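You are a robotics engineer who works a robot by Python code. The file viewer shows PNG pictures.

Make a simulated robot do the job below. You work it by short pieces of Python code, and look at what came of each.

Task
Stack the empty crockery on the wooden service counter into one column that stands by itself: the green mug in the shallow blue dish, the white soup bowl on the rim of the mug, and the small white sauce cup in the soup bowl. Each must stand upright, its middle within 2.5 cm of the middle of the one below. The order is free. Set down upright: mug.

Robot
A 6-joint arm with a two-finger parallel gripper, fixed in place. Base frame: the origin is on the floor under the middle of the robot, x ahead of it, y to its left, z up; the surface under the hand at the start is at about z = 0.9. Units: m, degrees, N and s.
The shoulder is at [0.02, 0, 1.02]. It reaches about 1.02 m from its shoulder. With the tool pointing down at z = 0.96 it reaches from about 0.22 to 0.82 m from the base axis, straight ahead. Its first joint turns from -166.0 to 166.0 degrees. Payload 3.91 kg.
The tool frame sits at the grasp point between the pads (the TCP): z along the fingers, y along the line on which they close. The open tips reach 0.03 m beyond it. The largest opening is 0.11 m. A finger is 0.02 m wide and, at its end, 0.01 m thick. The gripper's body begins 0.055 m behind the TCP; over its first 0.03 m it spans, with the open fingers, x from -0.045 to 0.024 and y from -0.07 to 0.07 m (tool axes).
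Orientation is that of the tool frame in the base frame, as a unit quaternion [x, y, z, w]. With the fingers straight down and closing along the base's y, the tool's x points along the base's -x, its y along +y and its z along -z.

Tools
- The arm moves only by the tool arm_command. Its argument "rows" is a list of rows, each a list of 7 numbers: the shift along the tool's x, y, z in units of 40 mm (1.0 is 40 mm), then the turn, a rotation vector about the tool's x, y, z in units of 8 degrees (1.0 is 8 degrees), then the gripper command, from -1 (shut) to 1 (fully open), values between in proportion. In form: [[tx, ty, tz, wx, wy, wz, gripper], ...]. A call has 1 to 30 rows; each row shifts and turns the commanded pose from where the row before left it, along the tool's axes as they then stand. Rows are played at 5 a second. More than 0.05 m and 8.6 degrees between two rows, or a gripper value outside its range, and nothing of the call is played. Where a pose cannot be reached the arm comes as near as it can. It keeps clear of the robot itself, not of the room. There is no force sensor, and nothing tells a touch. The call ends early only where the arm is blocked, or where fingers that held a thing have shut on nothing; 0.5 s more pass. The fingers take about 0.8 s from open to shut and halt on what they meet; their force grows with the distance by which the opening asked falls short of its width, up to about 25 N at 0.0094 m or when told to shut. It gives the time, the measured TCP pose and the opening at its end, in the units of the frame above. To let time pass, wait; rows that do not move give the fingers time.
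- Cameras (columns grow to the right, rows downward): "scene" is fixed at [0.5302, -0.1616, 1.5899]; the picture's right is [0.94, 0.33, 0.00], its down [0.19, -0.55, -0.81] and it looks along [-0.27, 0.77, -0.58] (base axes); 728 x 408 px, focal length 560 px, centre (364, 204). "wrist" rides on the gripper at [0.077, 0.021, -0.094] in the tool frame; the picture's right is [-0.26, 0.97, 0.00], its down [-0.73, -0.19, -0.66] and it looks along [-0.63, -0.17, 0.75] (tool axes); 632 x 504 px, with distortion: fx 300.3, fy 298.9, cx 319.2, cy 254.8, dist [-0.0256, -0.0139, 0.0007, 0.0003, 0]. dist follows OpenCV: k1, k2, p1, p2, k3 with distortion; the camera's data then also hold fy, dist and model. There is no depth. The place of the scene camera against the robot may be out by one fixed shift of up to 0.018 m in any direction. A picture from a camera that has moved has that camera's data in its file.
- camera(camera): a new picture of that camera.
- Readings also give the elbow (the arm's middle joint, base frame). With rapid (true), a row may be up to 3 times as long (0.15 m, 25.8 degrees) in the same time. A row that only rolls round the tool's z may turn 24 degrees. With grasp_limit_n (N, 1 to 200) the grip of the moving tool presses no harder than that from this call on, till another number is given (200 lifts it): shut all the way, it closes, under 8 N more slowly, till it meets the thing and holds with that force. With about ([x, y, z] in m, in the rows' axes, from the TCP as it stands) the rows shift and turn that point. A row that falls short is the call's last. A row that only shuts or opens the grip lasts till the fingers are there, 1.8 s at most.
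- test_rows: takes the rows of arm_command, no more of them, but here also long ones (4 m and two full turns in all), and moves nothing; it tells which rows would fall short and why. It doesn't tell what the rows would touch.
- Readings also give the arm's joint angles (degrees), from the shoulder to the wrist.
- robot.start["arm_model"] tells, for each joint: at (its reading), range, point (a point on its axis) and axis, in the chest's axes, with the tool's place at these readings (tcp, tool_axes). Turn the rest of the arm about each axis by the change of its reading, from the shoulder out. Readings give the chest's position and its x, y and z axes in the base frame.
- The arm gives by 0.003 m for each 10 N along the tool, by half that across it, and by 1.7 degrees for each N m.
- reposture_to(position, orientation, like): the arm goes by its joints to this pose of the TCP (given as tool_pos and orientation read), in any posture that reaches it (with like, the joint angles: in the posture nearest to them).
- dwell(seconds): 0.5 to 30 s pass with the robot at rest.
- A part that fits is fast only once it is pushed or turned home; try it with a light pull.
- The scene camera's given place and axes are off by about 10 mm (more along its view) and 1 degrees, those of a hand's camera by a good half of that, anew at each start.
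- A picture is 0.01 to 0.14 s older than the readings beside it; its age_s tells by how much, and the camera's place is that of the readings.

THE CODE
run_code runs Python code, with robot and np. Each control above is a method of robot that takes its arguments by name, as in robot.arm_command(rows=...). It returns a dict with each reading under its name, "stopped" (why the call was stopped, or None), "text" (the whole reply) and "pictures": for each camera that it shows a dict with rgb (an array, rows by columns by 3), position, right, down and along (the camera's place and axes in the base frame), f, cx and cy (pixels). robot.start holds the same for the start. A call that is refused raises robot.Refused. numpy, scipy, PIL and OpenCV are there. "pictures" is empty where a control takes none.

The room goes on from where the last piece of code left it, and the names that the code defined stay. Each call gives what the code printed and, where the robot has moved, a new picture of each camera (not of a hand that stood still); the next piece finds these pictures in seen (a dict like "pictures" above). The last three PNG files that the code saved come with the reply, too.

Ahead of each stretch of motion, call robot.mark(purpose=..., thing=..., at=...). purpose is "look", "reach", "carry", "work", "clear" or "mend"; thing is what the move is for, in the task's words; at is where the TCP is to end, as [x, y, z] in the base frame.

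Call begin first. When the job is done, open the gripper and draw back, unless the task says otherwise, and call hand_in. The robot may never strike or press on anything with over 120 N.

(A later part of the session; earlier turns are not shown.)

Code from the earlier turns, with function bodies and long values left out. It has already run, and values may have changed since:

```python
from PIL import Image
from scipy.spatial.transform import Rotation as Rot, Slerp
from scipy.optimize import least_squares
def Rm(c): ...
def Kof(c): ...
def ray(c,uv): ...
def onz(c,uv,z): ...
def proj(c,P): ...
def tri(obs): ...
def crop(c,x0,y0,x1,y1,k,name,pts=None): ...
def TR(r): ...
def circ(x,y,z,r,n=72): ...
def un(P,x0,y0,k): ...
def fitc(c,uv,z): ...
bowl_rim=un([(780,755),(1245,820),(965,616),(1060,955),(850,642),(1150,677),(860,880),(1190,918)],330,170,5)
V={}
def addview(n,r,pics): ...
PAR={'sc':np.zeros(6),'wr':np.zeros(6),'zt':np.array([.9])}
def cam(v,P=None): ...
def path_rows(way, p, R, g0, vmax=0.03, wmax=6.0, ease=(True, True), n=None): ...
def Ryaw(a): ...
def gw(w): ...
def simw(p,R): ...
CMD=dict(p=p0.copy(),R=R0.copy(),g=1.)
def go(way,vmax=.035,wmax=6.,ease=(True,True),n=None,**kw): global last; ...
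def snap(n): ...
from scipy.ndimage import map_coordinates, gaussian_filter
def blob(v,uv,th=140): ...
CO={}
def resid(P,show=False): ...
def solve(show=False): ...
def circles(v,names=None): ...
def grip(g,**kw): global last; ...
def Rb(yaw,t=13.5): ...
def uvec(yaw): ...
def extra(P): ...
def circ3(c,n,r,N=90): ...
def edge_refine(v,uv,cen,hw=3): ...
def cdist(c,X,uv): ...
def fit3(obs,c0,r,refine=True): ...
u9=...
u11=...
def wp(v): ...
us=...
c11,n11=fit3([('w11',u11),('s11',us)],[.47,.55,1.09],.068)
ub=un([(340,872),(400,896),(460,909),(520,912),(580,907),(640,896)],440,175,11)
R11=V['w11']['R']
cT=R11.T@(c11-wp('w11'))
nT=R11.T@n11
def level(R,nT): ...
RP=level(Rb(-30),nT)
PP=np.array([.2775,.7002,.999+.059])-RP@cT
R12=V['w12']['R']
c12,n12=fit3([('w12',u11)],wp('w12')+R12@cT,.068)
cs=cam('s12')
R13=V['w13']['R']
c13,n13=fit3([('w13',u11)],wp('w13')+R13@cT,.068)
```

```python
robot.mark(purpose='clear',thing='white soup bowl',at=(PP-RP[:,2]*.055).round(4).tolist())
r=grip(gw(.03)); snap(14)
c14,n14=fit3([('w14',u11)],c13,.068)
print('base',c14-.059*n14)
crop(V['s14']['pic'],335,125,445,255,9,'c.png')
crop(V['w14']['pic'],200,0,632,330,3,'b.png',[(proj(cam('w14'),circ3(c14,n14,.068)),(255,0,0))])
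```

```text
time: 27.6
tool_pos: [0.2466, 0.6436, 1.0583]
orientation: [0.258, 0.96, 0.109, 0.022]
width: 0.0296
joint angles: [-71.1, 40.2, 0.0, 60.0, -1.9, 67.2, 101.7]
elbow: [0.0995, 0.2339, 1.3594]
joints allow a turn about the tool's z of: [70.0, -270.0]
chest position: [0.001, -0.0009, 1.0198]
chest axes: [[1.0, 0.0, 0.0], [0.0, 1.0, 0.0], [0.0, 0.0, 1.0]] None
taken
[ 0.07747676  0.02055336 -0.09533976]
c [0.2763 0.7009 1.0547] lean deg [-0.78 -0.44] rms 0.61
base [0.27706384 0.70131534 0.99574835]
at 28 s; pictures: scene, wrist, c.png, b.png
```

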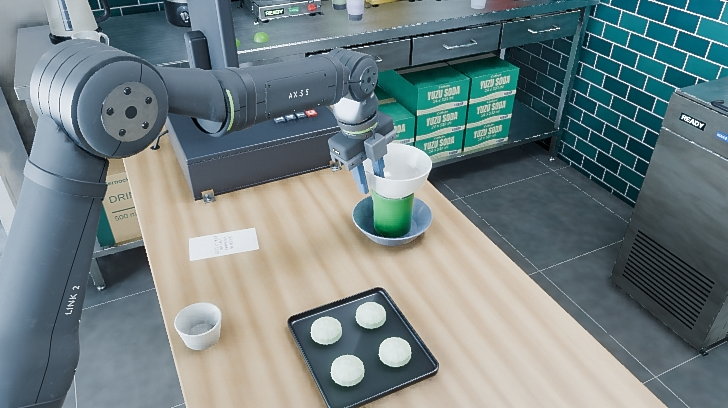

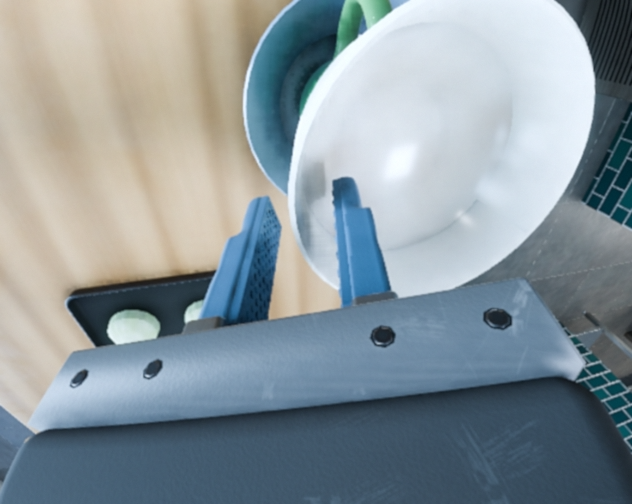

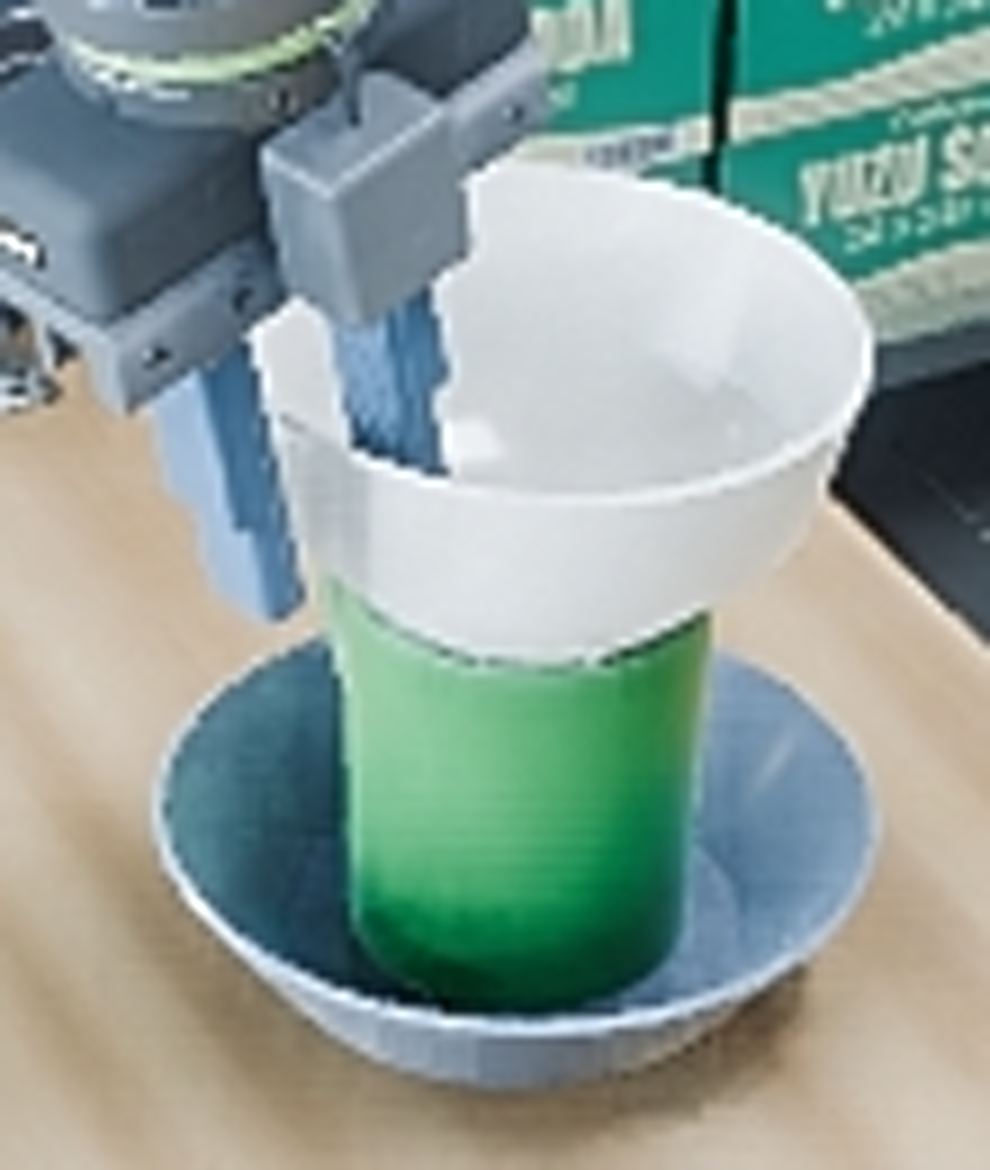

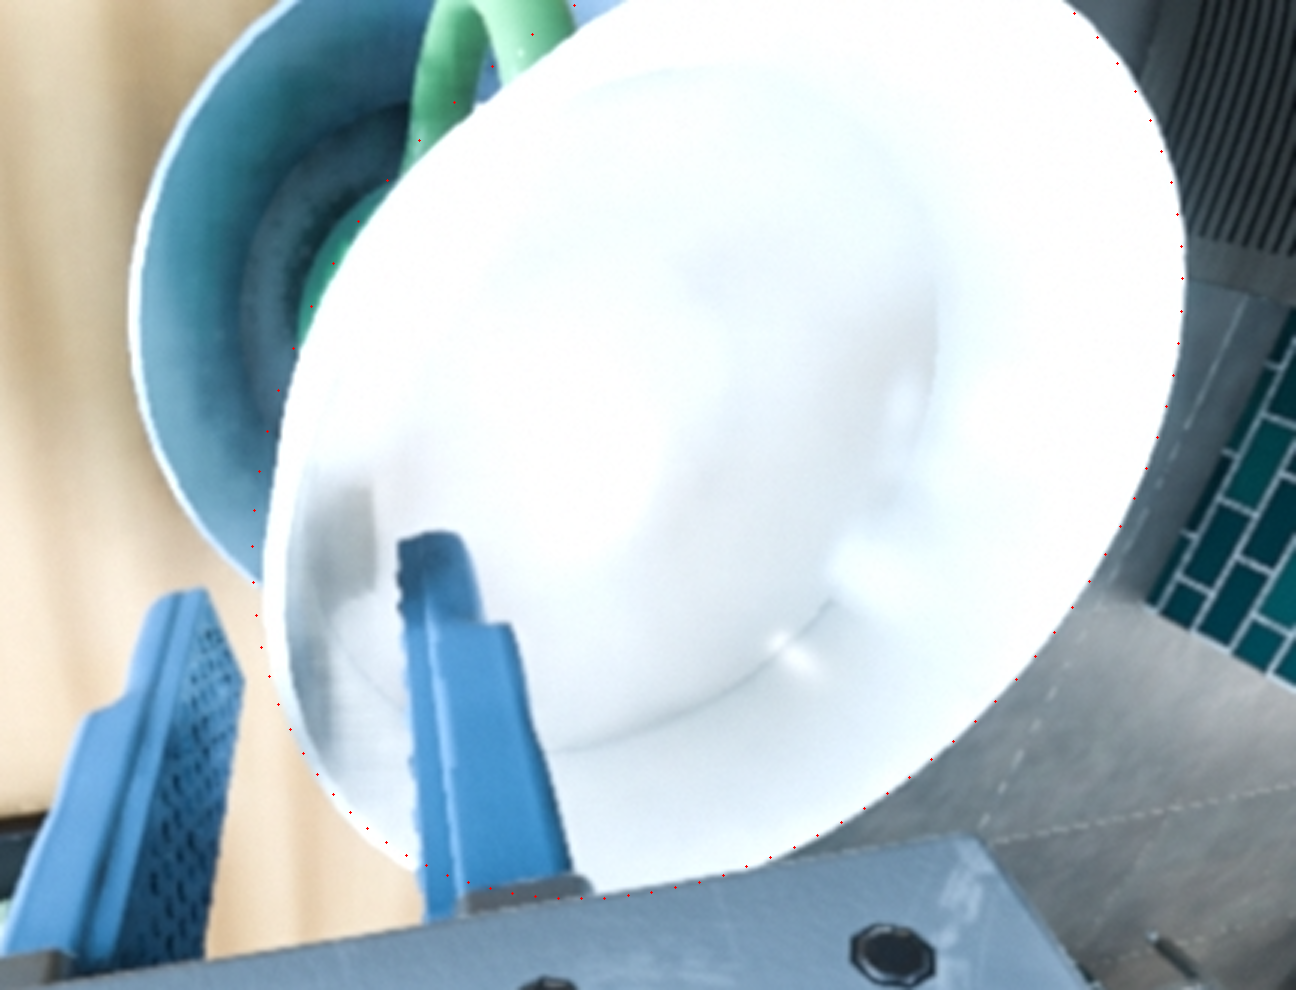

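```python
c=cam('w0'); R=V['w0']['R']; o=R.T@(c['position']-wp('w0'))
d=ray(c,un([(964,480),(1030,468),(1060,497),(1092,548),(1140,552),(1200,615),(1258,690)],100,0,3))@R
print((o+d*((.01-o[0])/d[:,0])[:,None]-[0,.0549,0]).round(4))
CU=np.r_[PAR['cup'],.954]
def longtest(way):
    rows=[];p,R=CMD['p'],CMD['R']
    for q,Q in way:
        rows.append([*map(float,R.T@(np.array(q)-p)/.04),*map(float,np.degrees(Rot.from_matrix(R.T@Q).as_rotvec())/8),0.]);p,R=np.array(q),Q
    print(robot.test_rows(rows=rows)['text'])
for z in (1.11,1.12,1.13,1.145):
    longtest([(PP-RP[:,2]*.055,RP),(CU+[0,0,.07],Ryaw(-20)),(CU,Ryaw(-20)),([.23,.6,1.135],Ryaw(-20)),([.277,.7,z],Ryaw(-20)),([.277,.7,1.06],Ryaw(-20))])
# bowl's inner floor
ims=[]
for v in('w8','w9','w11'):
    im=V[v]['pic']['rgb'][0:300,280:600].astype(float).mean(2); im=gaussian_filter(im,1.5)-gaussian_filter(im,9)
    ims.append(np.clip(128+im*50,0,255).astype(np.uint8))
Image.fromarray(np.hstack(ims)).resize((1920,600),Image.BICUBIC).save('a.png')
```

```text
[[ 0.01    0.0002  0.0289]
 [ 0.01    0.0092  0.028 ]
 [ 0.01    0.01    0.0179]
 [ 0.01    0.0091  0.0039]
 [ 0.01    0.0135  0.0008]
 [ 0.01    0.0141 -0.0136]
 [ 0.01    0.0136 -0.0269]]
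every row is in reach
every row is in reach
every row is in reach
every row is in reach
at 28 s; pictures: scene, wrist, a.png
```

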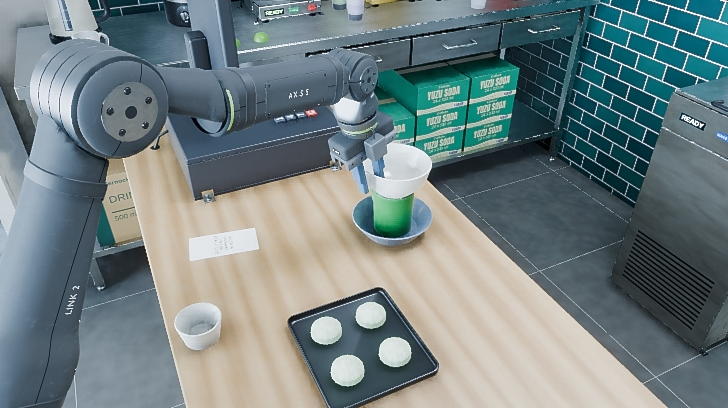

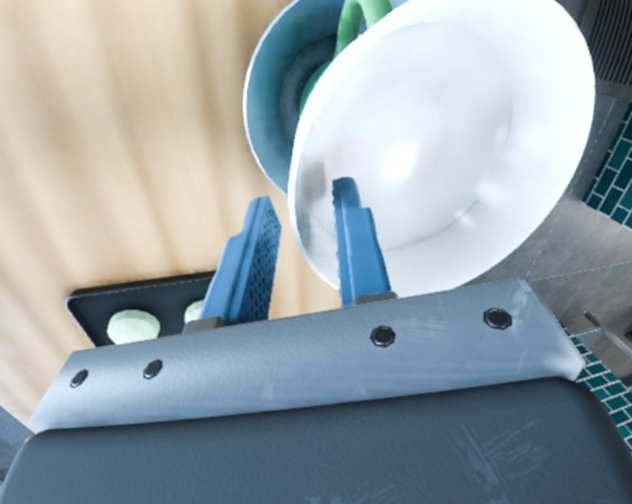

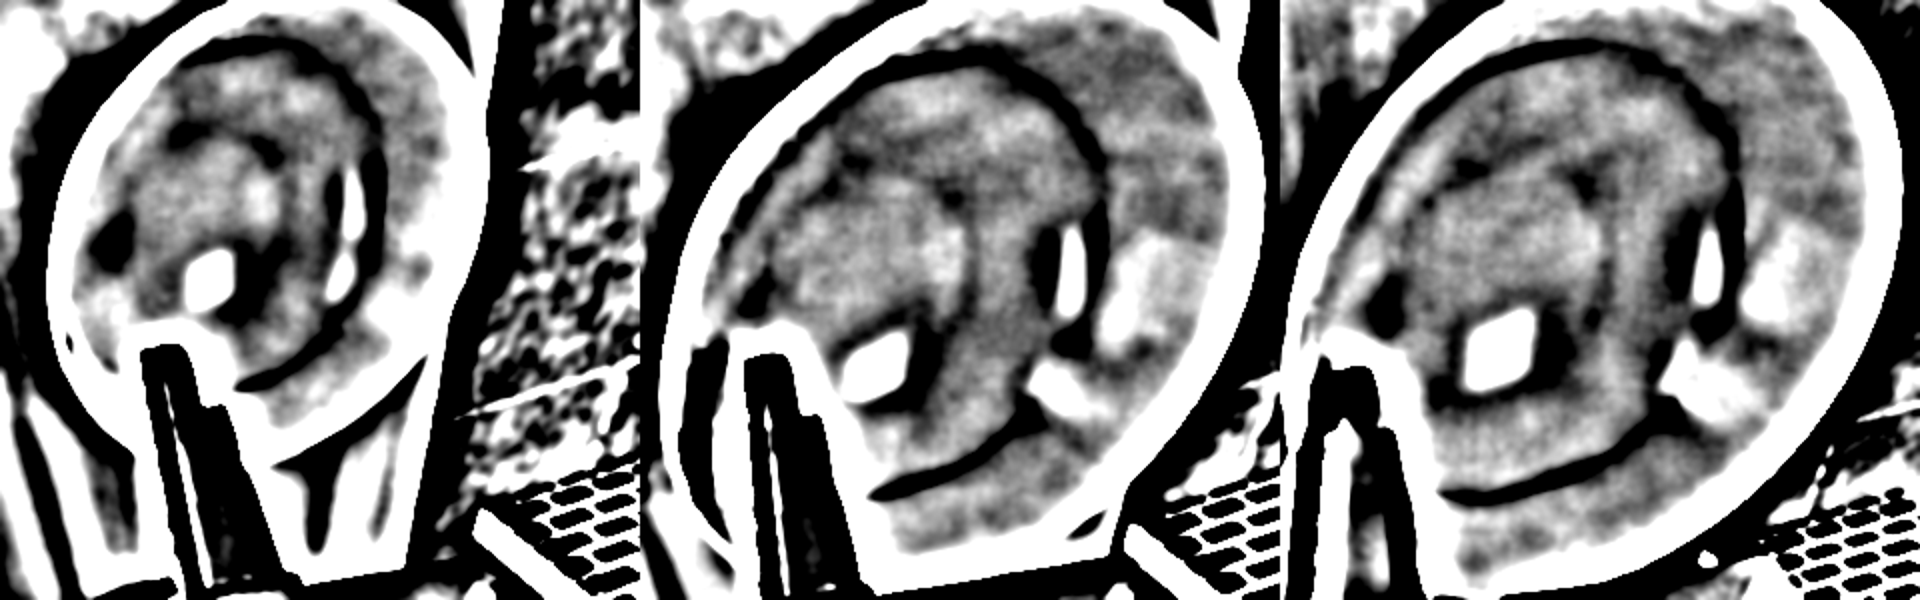

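```python
f8=un([(180,135),(230,130),(275,155),(288,200),(270,270),(125,200)],280,0,2)
f9=un(np.array([(830,185),(900,165),(950,195),(972,260),(955,320),(775,240)])-[640,0],280,0,2)
print('floor',least_squares(lambda q:np.r_[cdist(cam('w8'),circ(*PAR['bowl'],*q,720),f8)[0],cdist(cam('w9'),circ(*PAR['bowl'],*q,720),f9)[0]],[.906,.033],x_scale=.001).x)
r=go([(PP-RP[:,2]*.052,RP,gw(.03))],vmax=.024,ease=(True,False))
snap(15)
robot.mark(purpose='reach',thing='small white sauce cup',at=CU.round(4).tolist())
r=go([([.205,.575,1.12],Rb(-28,11),gw(.045)),(CU+[.012,.02,.088],Ryaw(-20),gw(.1)),(CU+[0,0,.055],Ryaw(-20),gw(.1))])
snap(16); print(wp('w16'),CMD['p'])
crop(V['w15']['pic'],200,0,632,330,3,'a.png')
crop(V['w16']['pic'],190,50,450,290,4,'b.png',circles('w16',['cup']))
crop(V['s16']['pic'],335,125,445,255,9,'c.png')
```

```text
floor [0.90474802 0.03243553]
4 rows; time: 28.9
tool_pos: [0.2415, 0.6326, 1.1149]
orientation: [0.258, 0.96, 0.109, 0.022]
width: 0.0296
joint angles: [-71.2, 37.1, 0.0, 57.2, -1.8, 73.1, 101.6]
elbow: [0.0945, 0.2156, 1.3725]
joints allow a turn about the tool's z of: [70.0, -270.0]
chest position: [0.001, -0.0009, 1.0198]
chest axes: [[1.0, 0.0, 0.0], [0.0, 1.0, 0.0], [0.0, 0.0, 1.0]] 
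stopped None err mm [-1.4 -1.3  1.5] deg [ 0.21 -0.12  0.01]
taken
[ 0.07723975  0.02036295 -0.09241272]
13 rows; time: 31.9
tool_pos: [0.0692, 0.3266, 1.0089]
orientation: [0.173, 0.985, 0.0, -0.001]
width: 0.1003
joint angles: [-81.5, 4.2, 0.0, 116.1, 0.1, 59.8, 101.3]
elbow: [0.0205, 0.003, 1.4407]
joints allow a turn about the tool's z of: [70.0, -270.0]
chest position: [0.001, -0.0009, 1.0198]
chest axes: [[1.0, 0.0, 0.0], [0.0, 1.0, 0.0], [0.0, 0.0, 1.0]] 
stopped None err mm [-0.7 -1.5 -0.1] deg [0.02 0.11 0.08]
taken
[ 0.07655694  0.02227822 -0.0931571 ]
[0.07005044 0.32765104 1.00805579] [0.0698609  0.32805767 1.009     ]
at 32 s; pictures: scene, wrist, a.png, b.png, c.png
```

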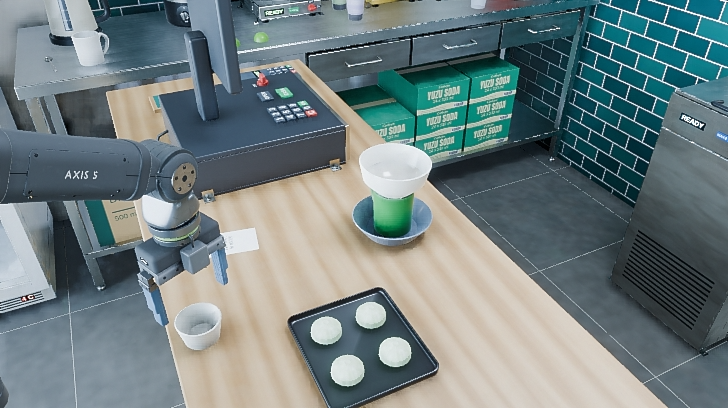

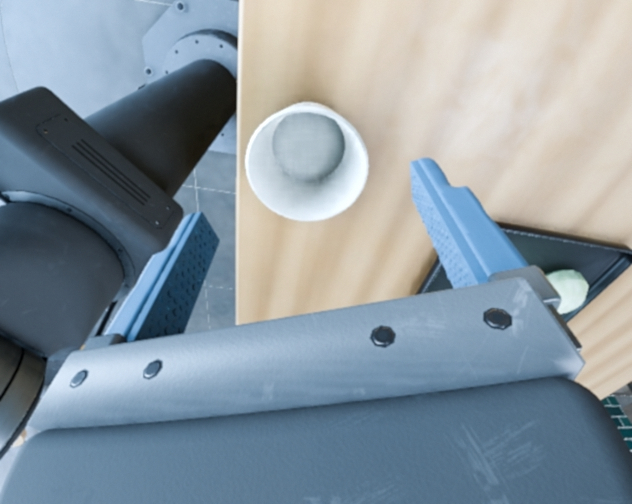

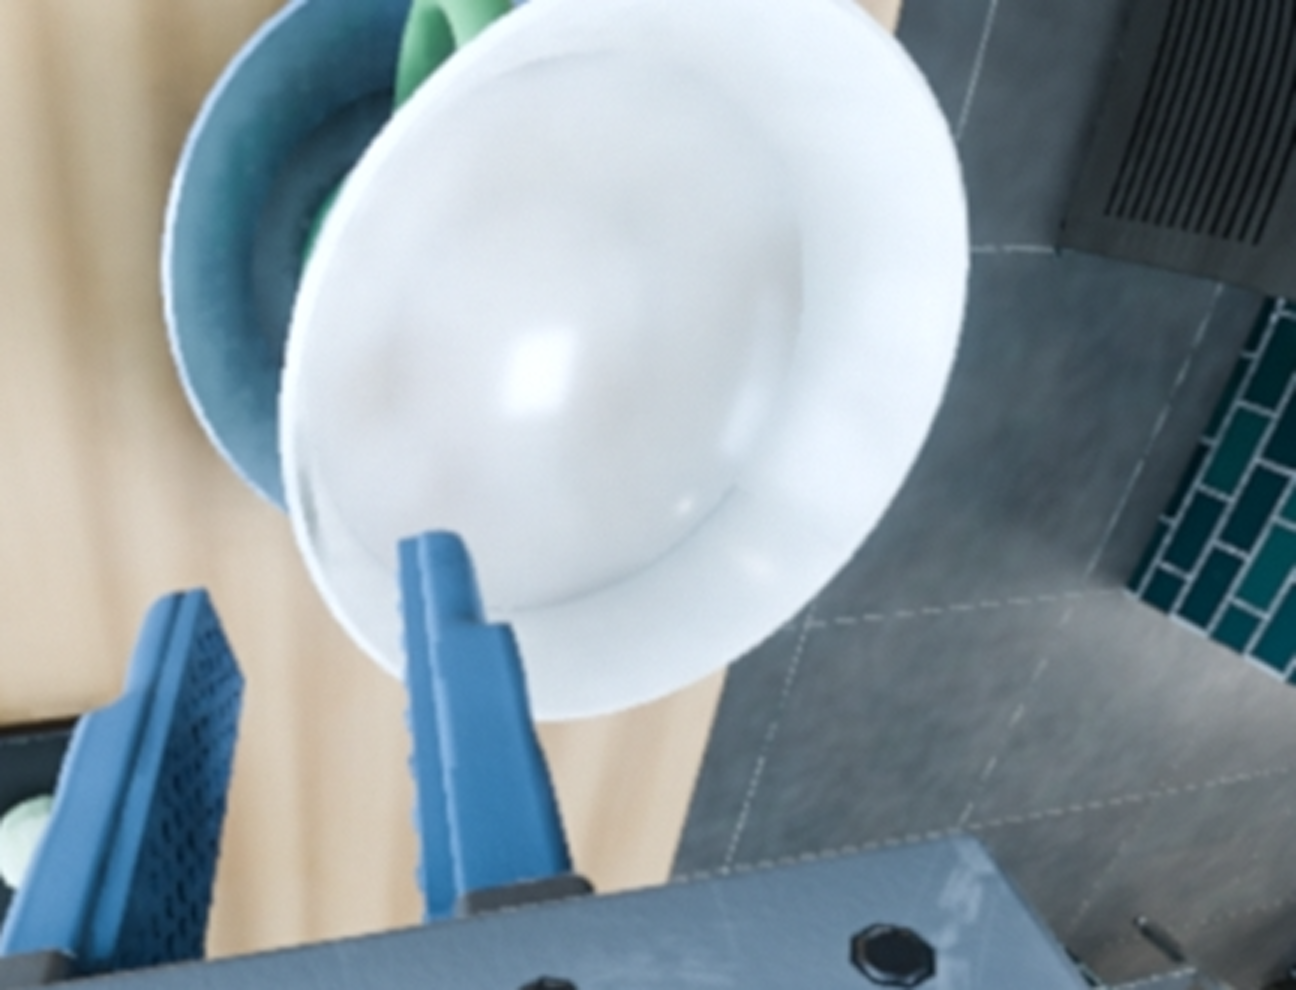

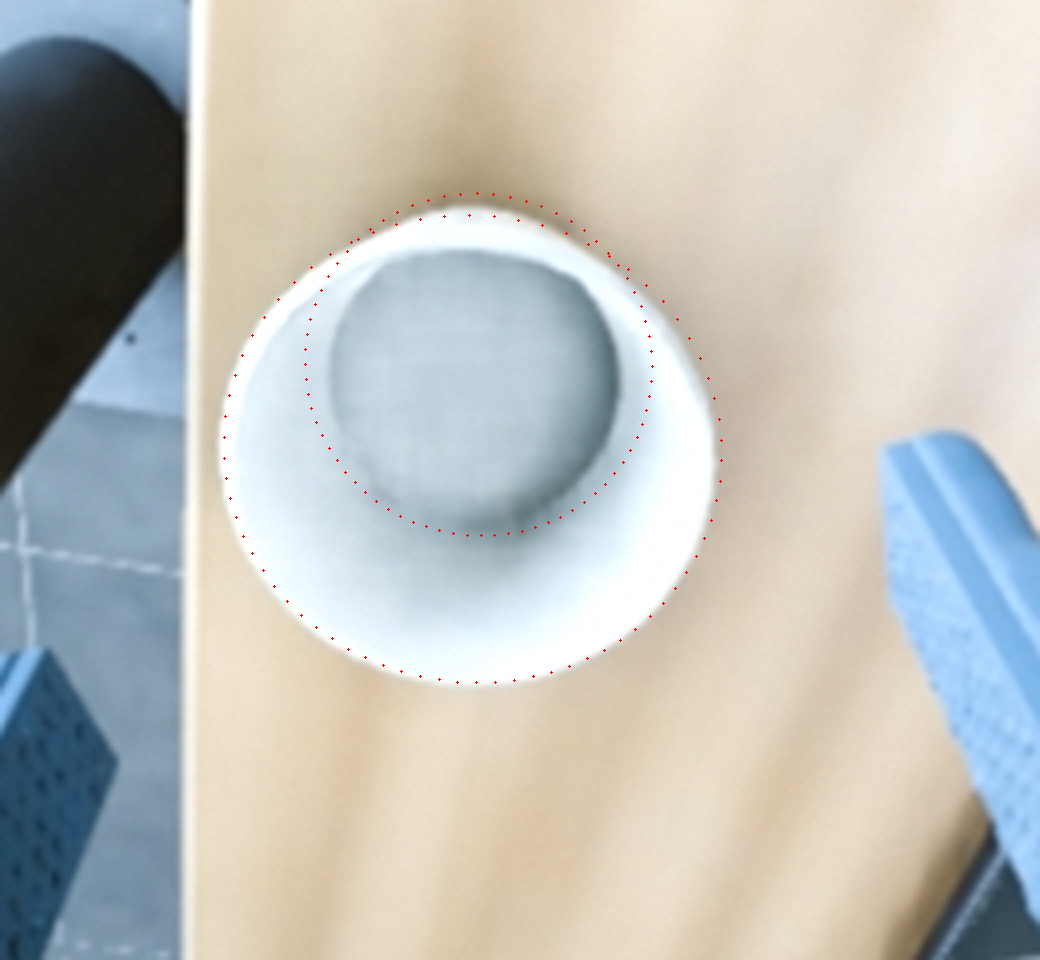

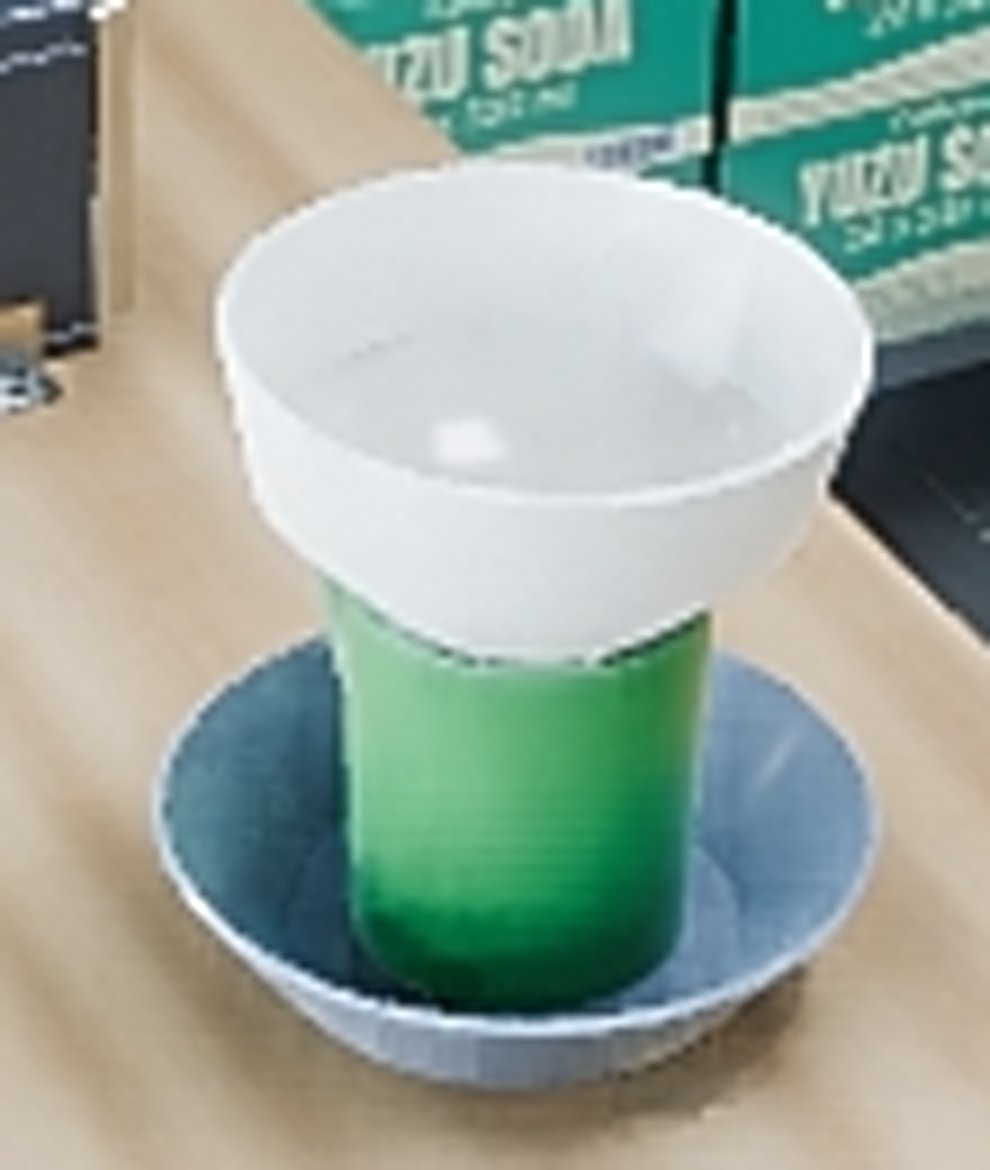

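```python
u15=un([(510,12),(440,65),(375,140),(322,230),(292,320),(279,420),(290,520),(325,610),(380,670),(570,720),(660,700),(750,655),(830,590),(900,490),(950,380),(969,260),(950,130),(910,55),(870,12)],200,0,3)
us16=un([(215,320),(245,250),(330,195),(430,166),(530,158),(640,172),(740,205),(830,270),(876,350),(850,425),(770,472),(680,498),(580,506),(470,494),(370,463)],335,125,9)
fit3([('w15',u15)],c13,.068); fit3([('s16',us16)],c13,.068,False)
cB,nB=fit3([('w15',u15),('s16',us16)],c13,.068); print(wp('w15'),'floor',cB-.0545*nB)
uc=un([(219,455),(235,360),(285,288),(340,250),(620,273),(680,340),(712,410),(716,480),(690,565),(630,635),(550,677),(470,688),(380,670),(295,618),(240,540)],190,50,4)
print(fitc(cam('w16'),uc,.9397))
CO[('w16','cup.rim')]=(uc,1.5); solve()
CU=np.r_[PAR['cup'],.9535]+[.0003,.0008,0]
r=go([(CU,Ryaw(-20),gw(.094))],vmax=.022)
r=grip(-1,grasp_limit_n=15); snap(17); print(wp('w17'))
crop(V['w17']['pic'],150,70,480,330,3,'b.png',circles('w17',['cup']))
crop(V['s17']['pic'],140,250,260,370,8,'c.png',circles('s17',['cup']))
```

```text
c [0.2777 0.6996 1.0564] lean deg [1.48 0.25] rms 0.28
c [0.2794 0.699  1.0602] lean deg [2.63 0.41] rms 0.29
c [0.2774 0.6996 1.0572] lean deg [1.92 0.74] rms 0.78
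[0.24113627 0.63249669 1.11321483] floor [0.27560961 0.69888366 1.00276244]
(array([0.0702, 0.327 , 0.0361]), np.float64(0.0003))
cost 51.1161696003894
sc [-0.014  -0.0052 -0.0063 -0.0047 -0.0025 -0.001 ] +- [0.0027 0.0032 0.0012 0.0034 0.0027 0.0013]
wr [ 0.0053  0.0025  0.0003  0.0047 -0.0079  0.0029] +- [0.0004 0.0007 0.0009 0.0015 0.0013 0.0013]
zt [0.9002] +- [0.0013]
zb [0.9146] +- [0.0011]
tip [0.0097 0.0298] +- [0.0003 0.0009]
dish [0.2769 0.6992] +- [0.0004 0.0004]
dish.rim [0.9336 0.0795] +- [0.0013 0.0003]
mug [0.4307 0.6015] +- [0.0004 0.0004]
mug.rim [0.9948 0.0395] +- [0.0011 0.0002]
mug.base [0.9012 0.0368] +- [0.0015 0.0005]
bowl [0.5654 0.4672] +- [0.0005 0.0004]
bowl.rim [0.9594 0.068 ] +- [0.001  0.0003]
cup [0.0699 0.3273] +- [0.0004 0.0004]
cup.rim [0.9401 0.0359] +- [0.0012 0.0002]
cup.base [0.9011 0.0291] +- [0.0016 0.0009]
dish.floor [0.9028 0.0519] +- [0.0015 0.0003]
dish.base [0.9012 0.0573] +- [0.0017 0.0022]
bowl.knee [0.9221 0.059 ] +- [0.0018 0.0008]
bowl.inknee [0.9272 0.0564] +- [0.0017 0.0006]
mug2 [0.2777 0.7001] +- [0.0005 0.0005]
mug2.rim [0.9979 0.0396] +- [0.0012 0.0002]
5 rows; time: 33.3
tool_pos: [0.0679, 0.3284, 0.9522]
orientation: [0.173, 0.985, -0.001, -0.001]
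width: 0.0941
joint angles: [-81.7, 10.4, 0.0, 119.8, 0.1, 49.9, 101.5]
elbow: [0.0273, 0.0445, 1.4391]
joints allow a turn about the tool's z of: [70.0, -270.0]
chest position: [0.001, -0.0009, 1.0198]
chest axes: [[1.0, 0.0, 0.0], [0.0, 1.0, 0.0], [0.0, 0.0, 1.0]] 
stopped None err mm [-2.3  0.3 -1.3] deg [-0.09  0.13  0.08]
time: 34.9
tool_pos: [0.068, 0.3284, 0.9522]
orientation: [0.173, 0.985, -0.001, -0.001]
width: 0.0706
joint angles: [-81.7, 10.4, 0.0, 119.8, 0.1, 49.9, 101.5]
elbow: [0.0273, 0.0445, 1.4391]
joints allow a turn about the tool's z of: [70.0, -270.0]
chest position: [0.001, -0.0009, 1.0198]
chest axes: [[1.0, 0.0, 0.0], [0.0, 1.0, 0.0], [0.0, 0.0, 1.0]] None
taken
[ 0.07695481  0.02151075 -0.09462523]
[0.06821798 0.3288658  0.95282398]
at 35 s; pictures: scene, wrist, b.png, c.png
```

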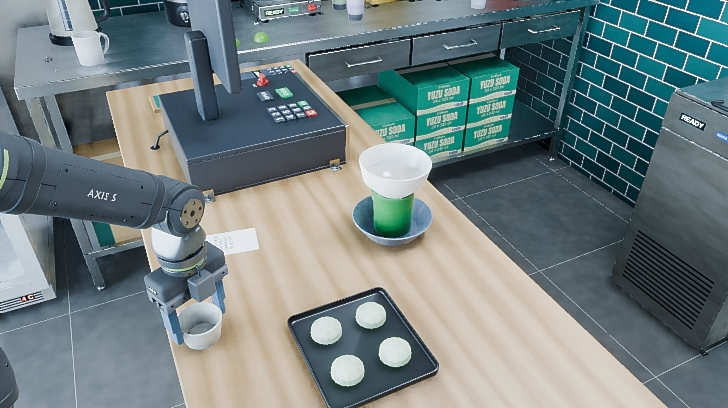

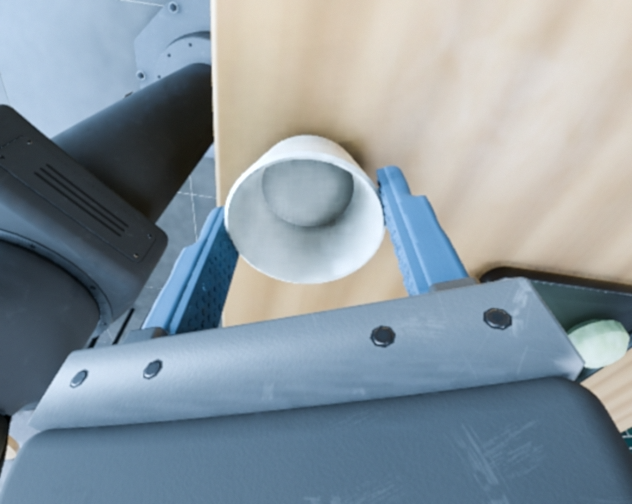

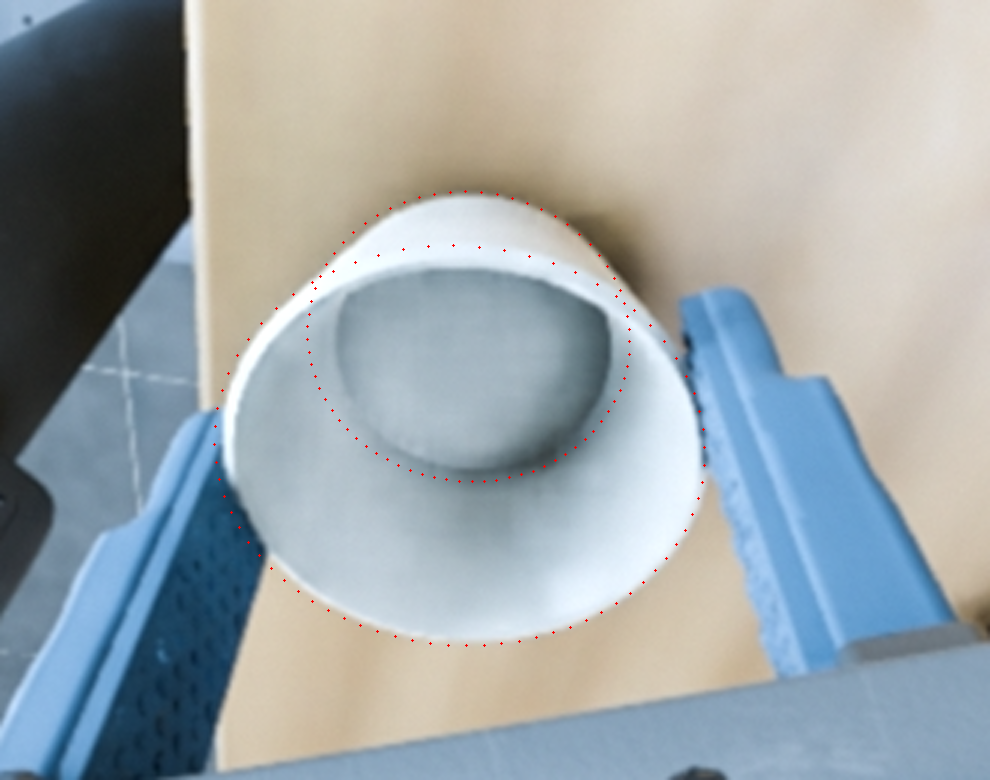

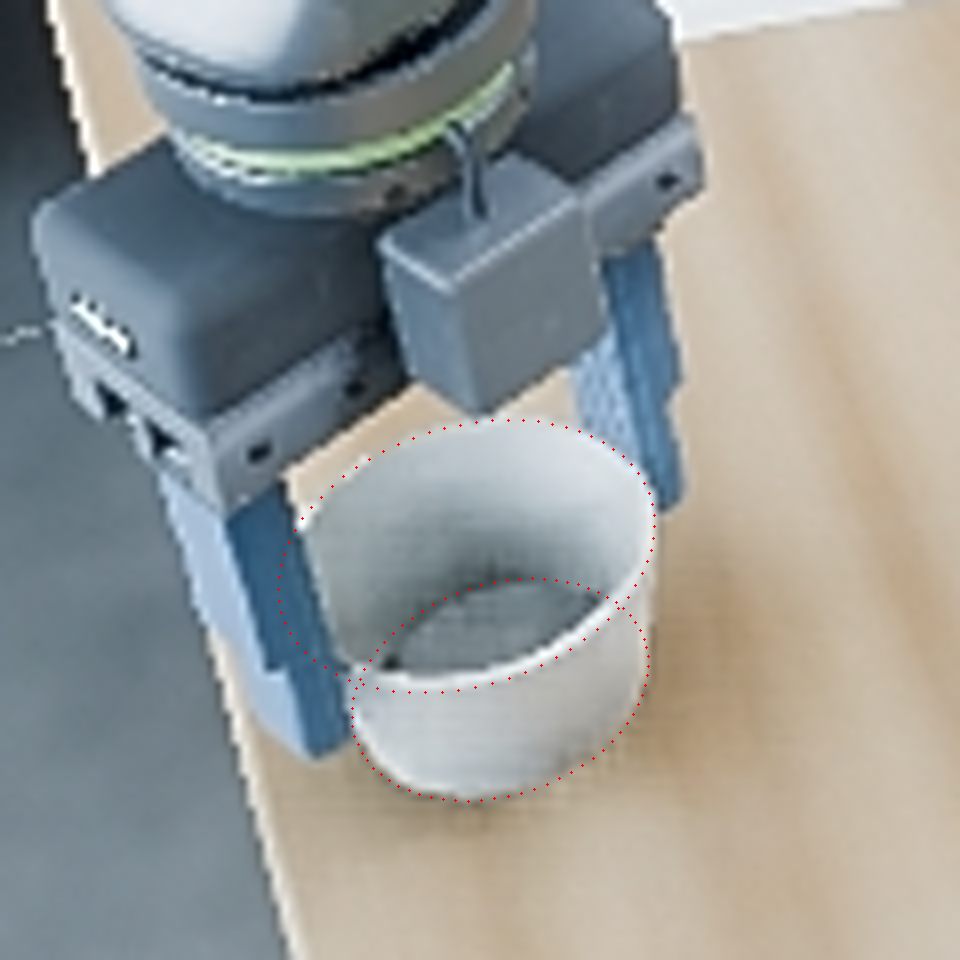

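```python
PC=np.array([.2753,.6997,1.0555])
robot.mark(purpose='carry',thing='small white sauce cup',at=PC.tolist())
RC=Ryaw(-20)
r=go([(CU+[0,.002,.045],RC,-1),([.17,.51,1.132],RC,-1),([.273,.695,1.128],RC,-1),(PC+[0,0,.038],RC,-1)],vmax=.03)
snap(18); print(wp('w18'))
ov=lambda v:[(proj(cam(v),circ3(cB,nB,.068)),(255,0,0)),(proj(cam(v),circ3(cB-.032*nB,nB,.0564)),(0,0,255))]
crop(V['w18']['pic'],100,0,520,330,3,'b.png',ov('w18'))
crop(V['s18']['pic'],335,100,445,250,8,'c.png',ov('s18'))
```

```text
20 rows; time: 39.4
tool_pos: [0.274, 0.6992, 1.0917]
orientation: [0.173, 0.985, -0.001, -0.001]
width: 0.0706
joint angles: [-70.0, 59.3, 0.0, 21.1, 0.1, 99.7, 89.9]
elbow: [0.1375, 0.323, 1.2589]
joints allow a turn about the tool's z of: [80.0, -260.0]
chest position: [0.001, -0.0009, 1.0198]
chest axes: [[1.0, 0.0, 0.0], [0.0, 1.0, 0.0], [0.0, 0.0, 1.0]] 
stopped None err mm [-1.3 -0.5 -1.8] deg [-0.09  0.13  0.08]
taken
[ 0.07685372  0.02122709 -0.09532474]
[0.27421798 0.6993658  1.09302398]
at 39 s; pictures: scene, wrist, b.png, c.png
```

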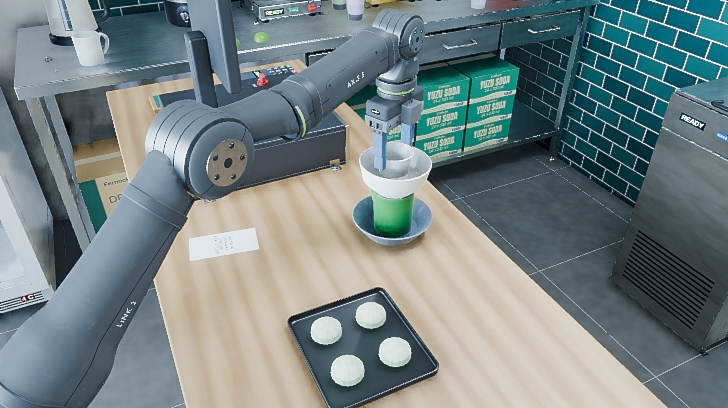

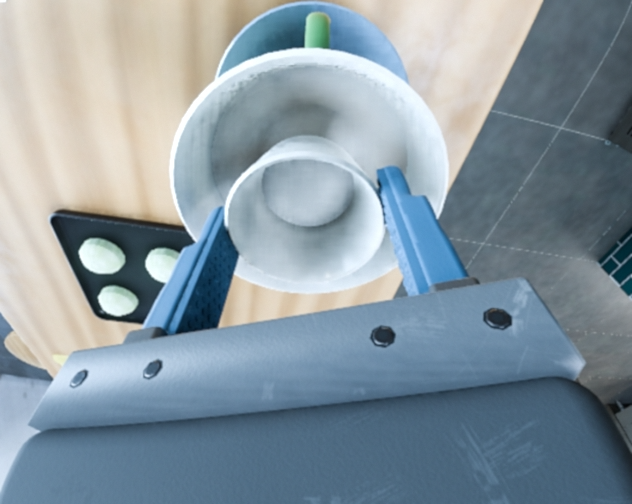

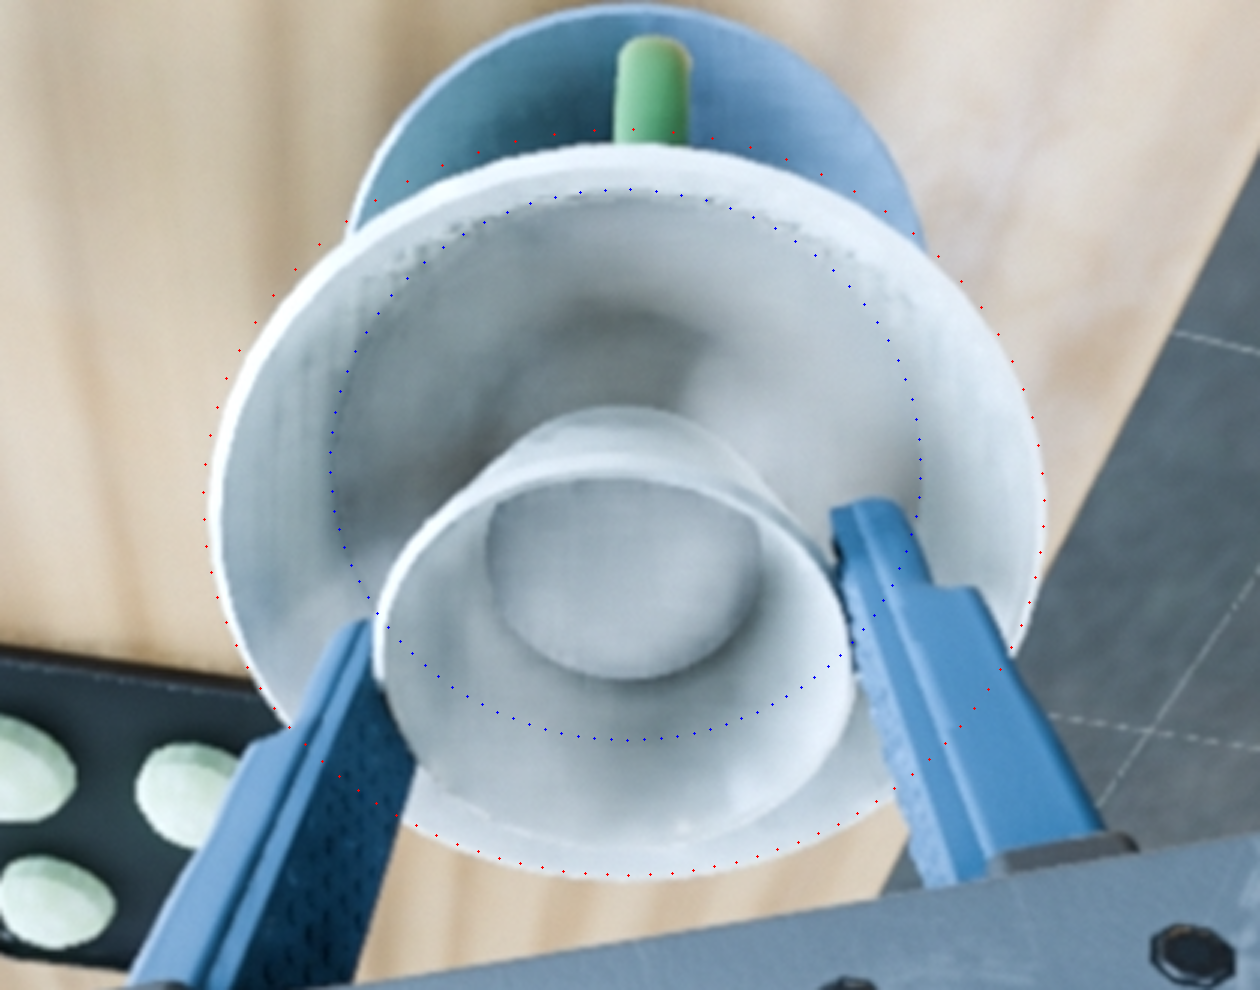

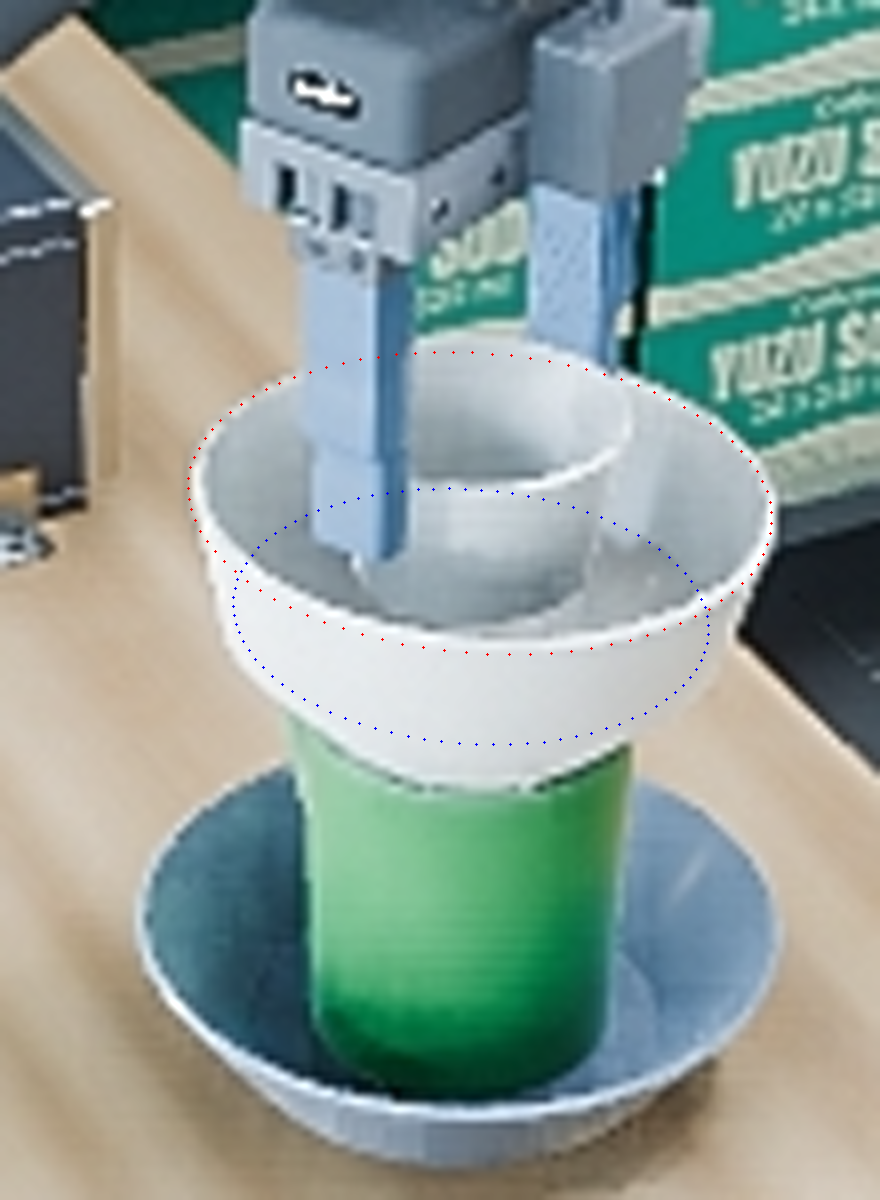

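```python
u18=un([(270,700),(228,620),(208,520),(225,415),(275,315),(420,193),(510,157),(590,143),(720,150),(810,178),(880,215),(980,310),(1025,400),(1045,510),(1030,615),(850,822),(750,863),(630,881),(520,868),(430,836)],100,0,3)
fit3([('w18',u18)],cB,.068)
cB,nB=fit3([('w18',u18),('w15',u15),('s16',us16)],cB,.068)
fl=cB-.0545*nB
uh=un([(373,650),(388,585),(430,522),(800,535),(838,590),(853,660),(838,725),(790,790),(430,782),(392,720)],100,0,3)
ch,nh=fit3([('w18',uh)],[.276,.699,1.08],.0355,False)
print('floor',fl,'cup-tcp',ch-wp('w18'))
d=fl[:2]-ch[:2]; print(d)
assert np.abs(d).max()<.004
PC=np.r_[CMD['p'][:2]+d,1.0555]
r=go([(PC,RC,-1)],vmax=.01)
snap(19); print(wp('w19'))
crop(V['w19']['pic'],100,0,520,330,3,'b.png',ov('w19'))
crop(V['s19']['pic'],335,100,445,250,8,'c.png',ov('s19'))
```

```text
c [0.2788 0.6992 1.0579] lean deg [1.7  0.56] rms 0.67
c [0.2786 0.6991 1.0576] lean deg [1.77 0.5 ] rms 1.32
c [0.2766 0.698  1.0788] lean deg [-0.67  1.45] rms 0.43
floor [0.27691257 0.69861912 1.00309517] cup-tcp [ 0.00233958 -0.00138477 -0.01418222]
[0.00035501 0.0006381 ]
6 rows; time: 41.0
tool_pos: [0.2759, 0.7013, 1.0557]
orientation: [0.173, 0.985, -0.001, -0.001]
width: 0.0706
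joint angles: [-69.9, 59.3, 0.0, 26.4, 0.1, 94.5, 89.8]
elbow: [0.1395, 0.323, 1.2607]
joints allow a turn about the tool's z of: [80.0, -260.0]
chest position: [0.001, -0.0009, 1.0198]
chest axes: [[1.0, 0.0, 0.0], [0.0, 1.0, 0.0], [0.0, 0.0, 1.0]] 
stopped None err mm [0.2 1.  0.2] deg [-0.09  0.13  0.08]
taken
[ 0.07714268  0.02144283 -0.09452477]
[0.27591798 0.7017658  1.05622398]
at 41 s; pictures: scene, wrist, b.png, c.png
```

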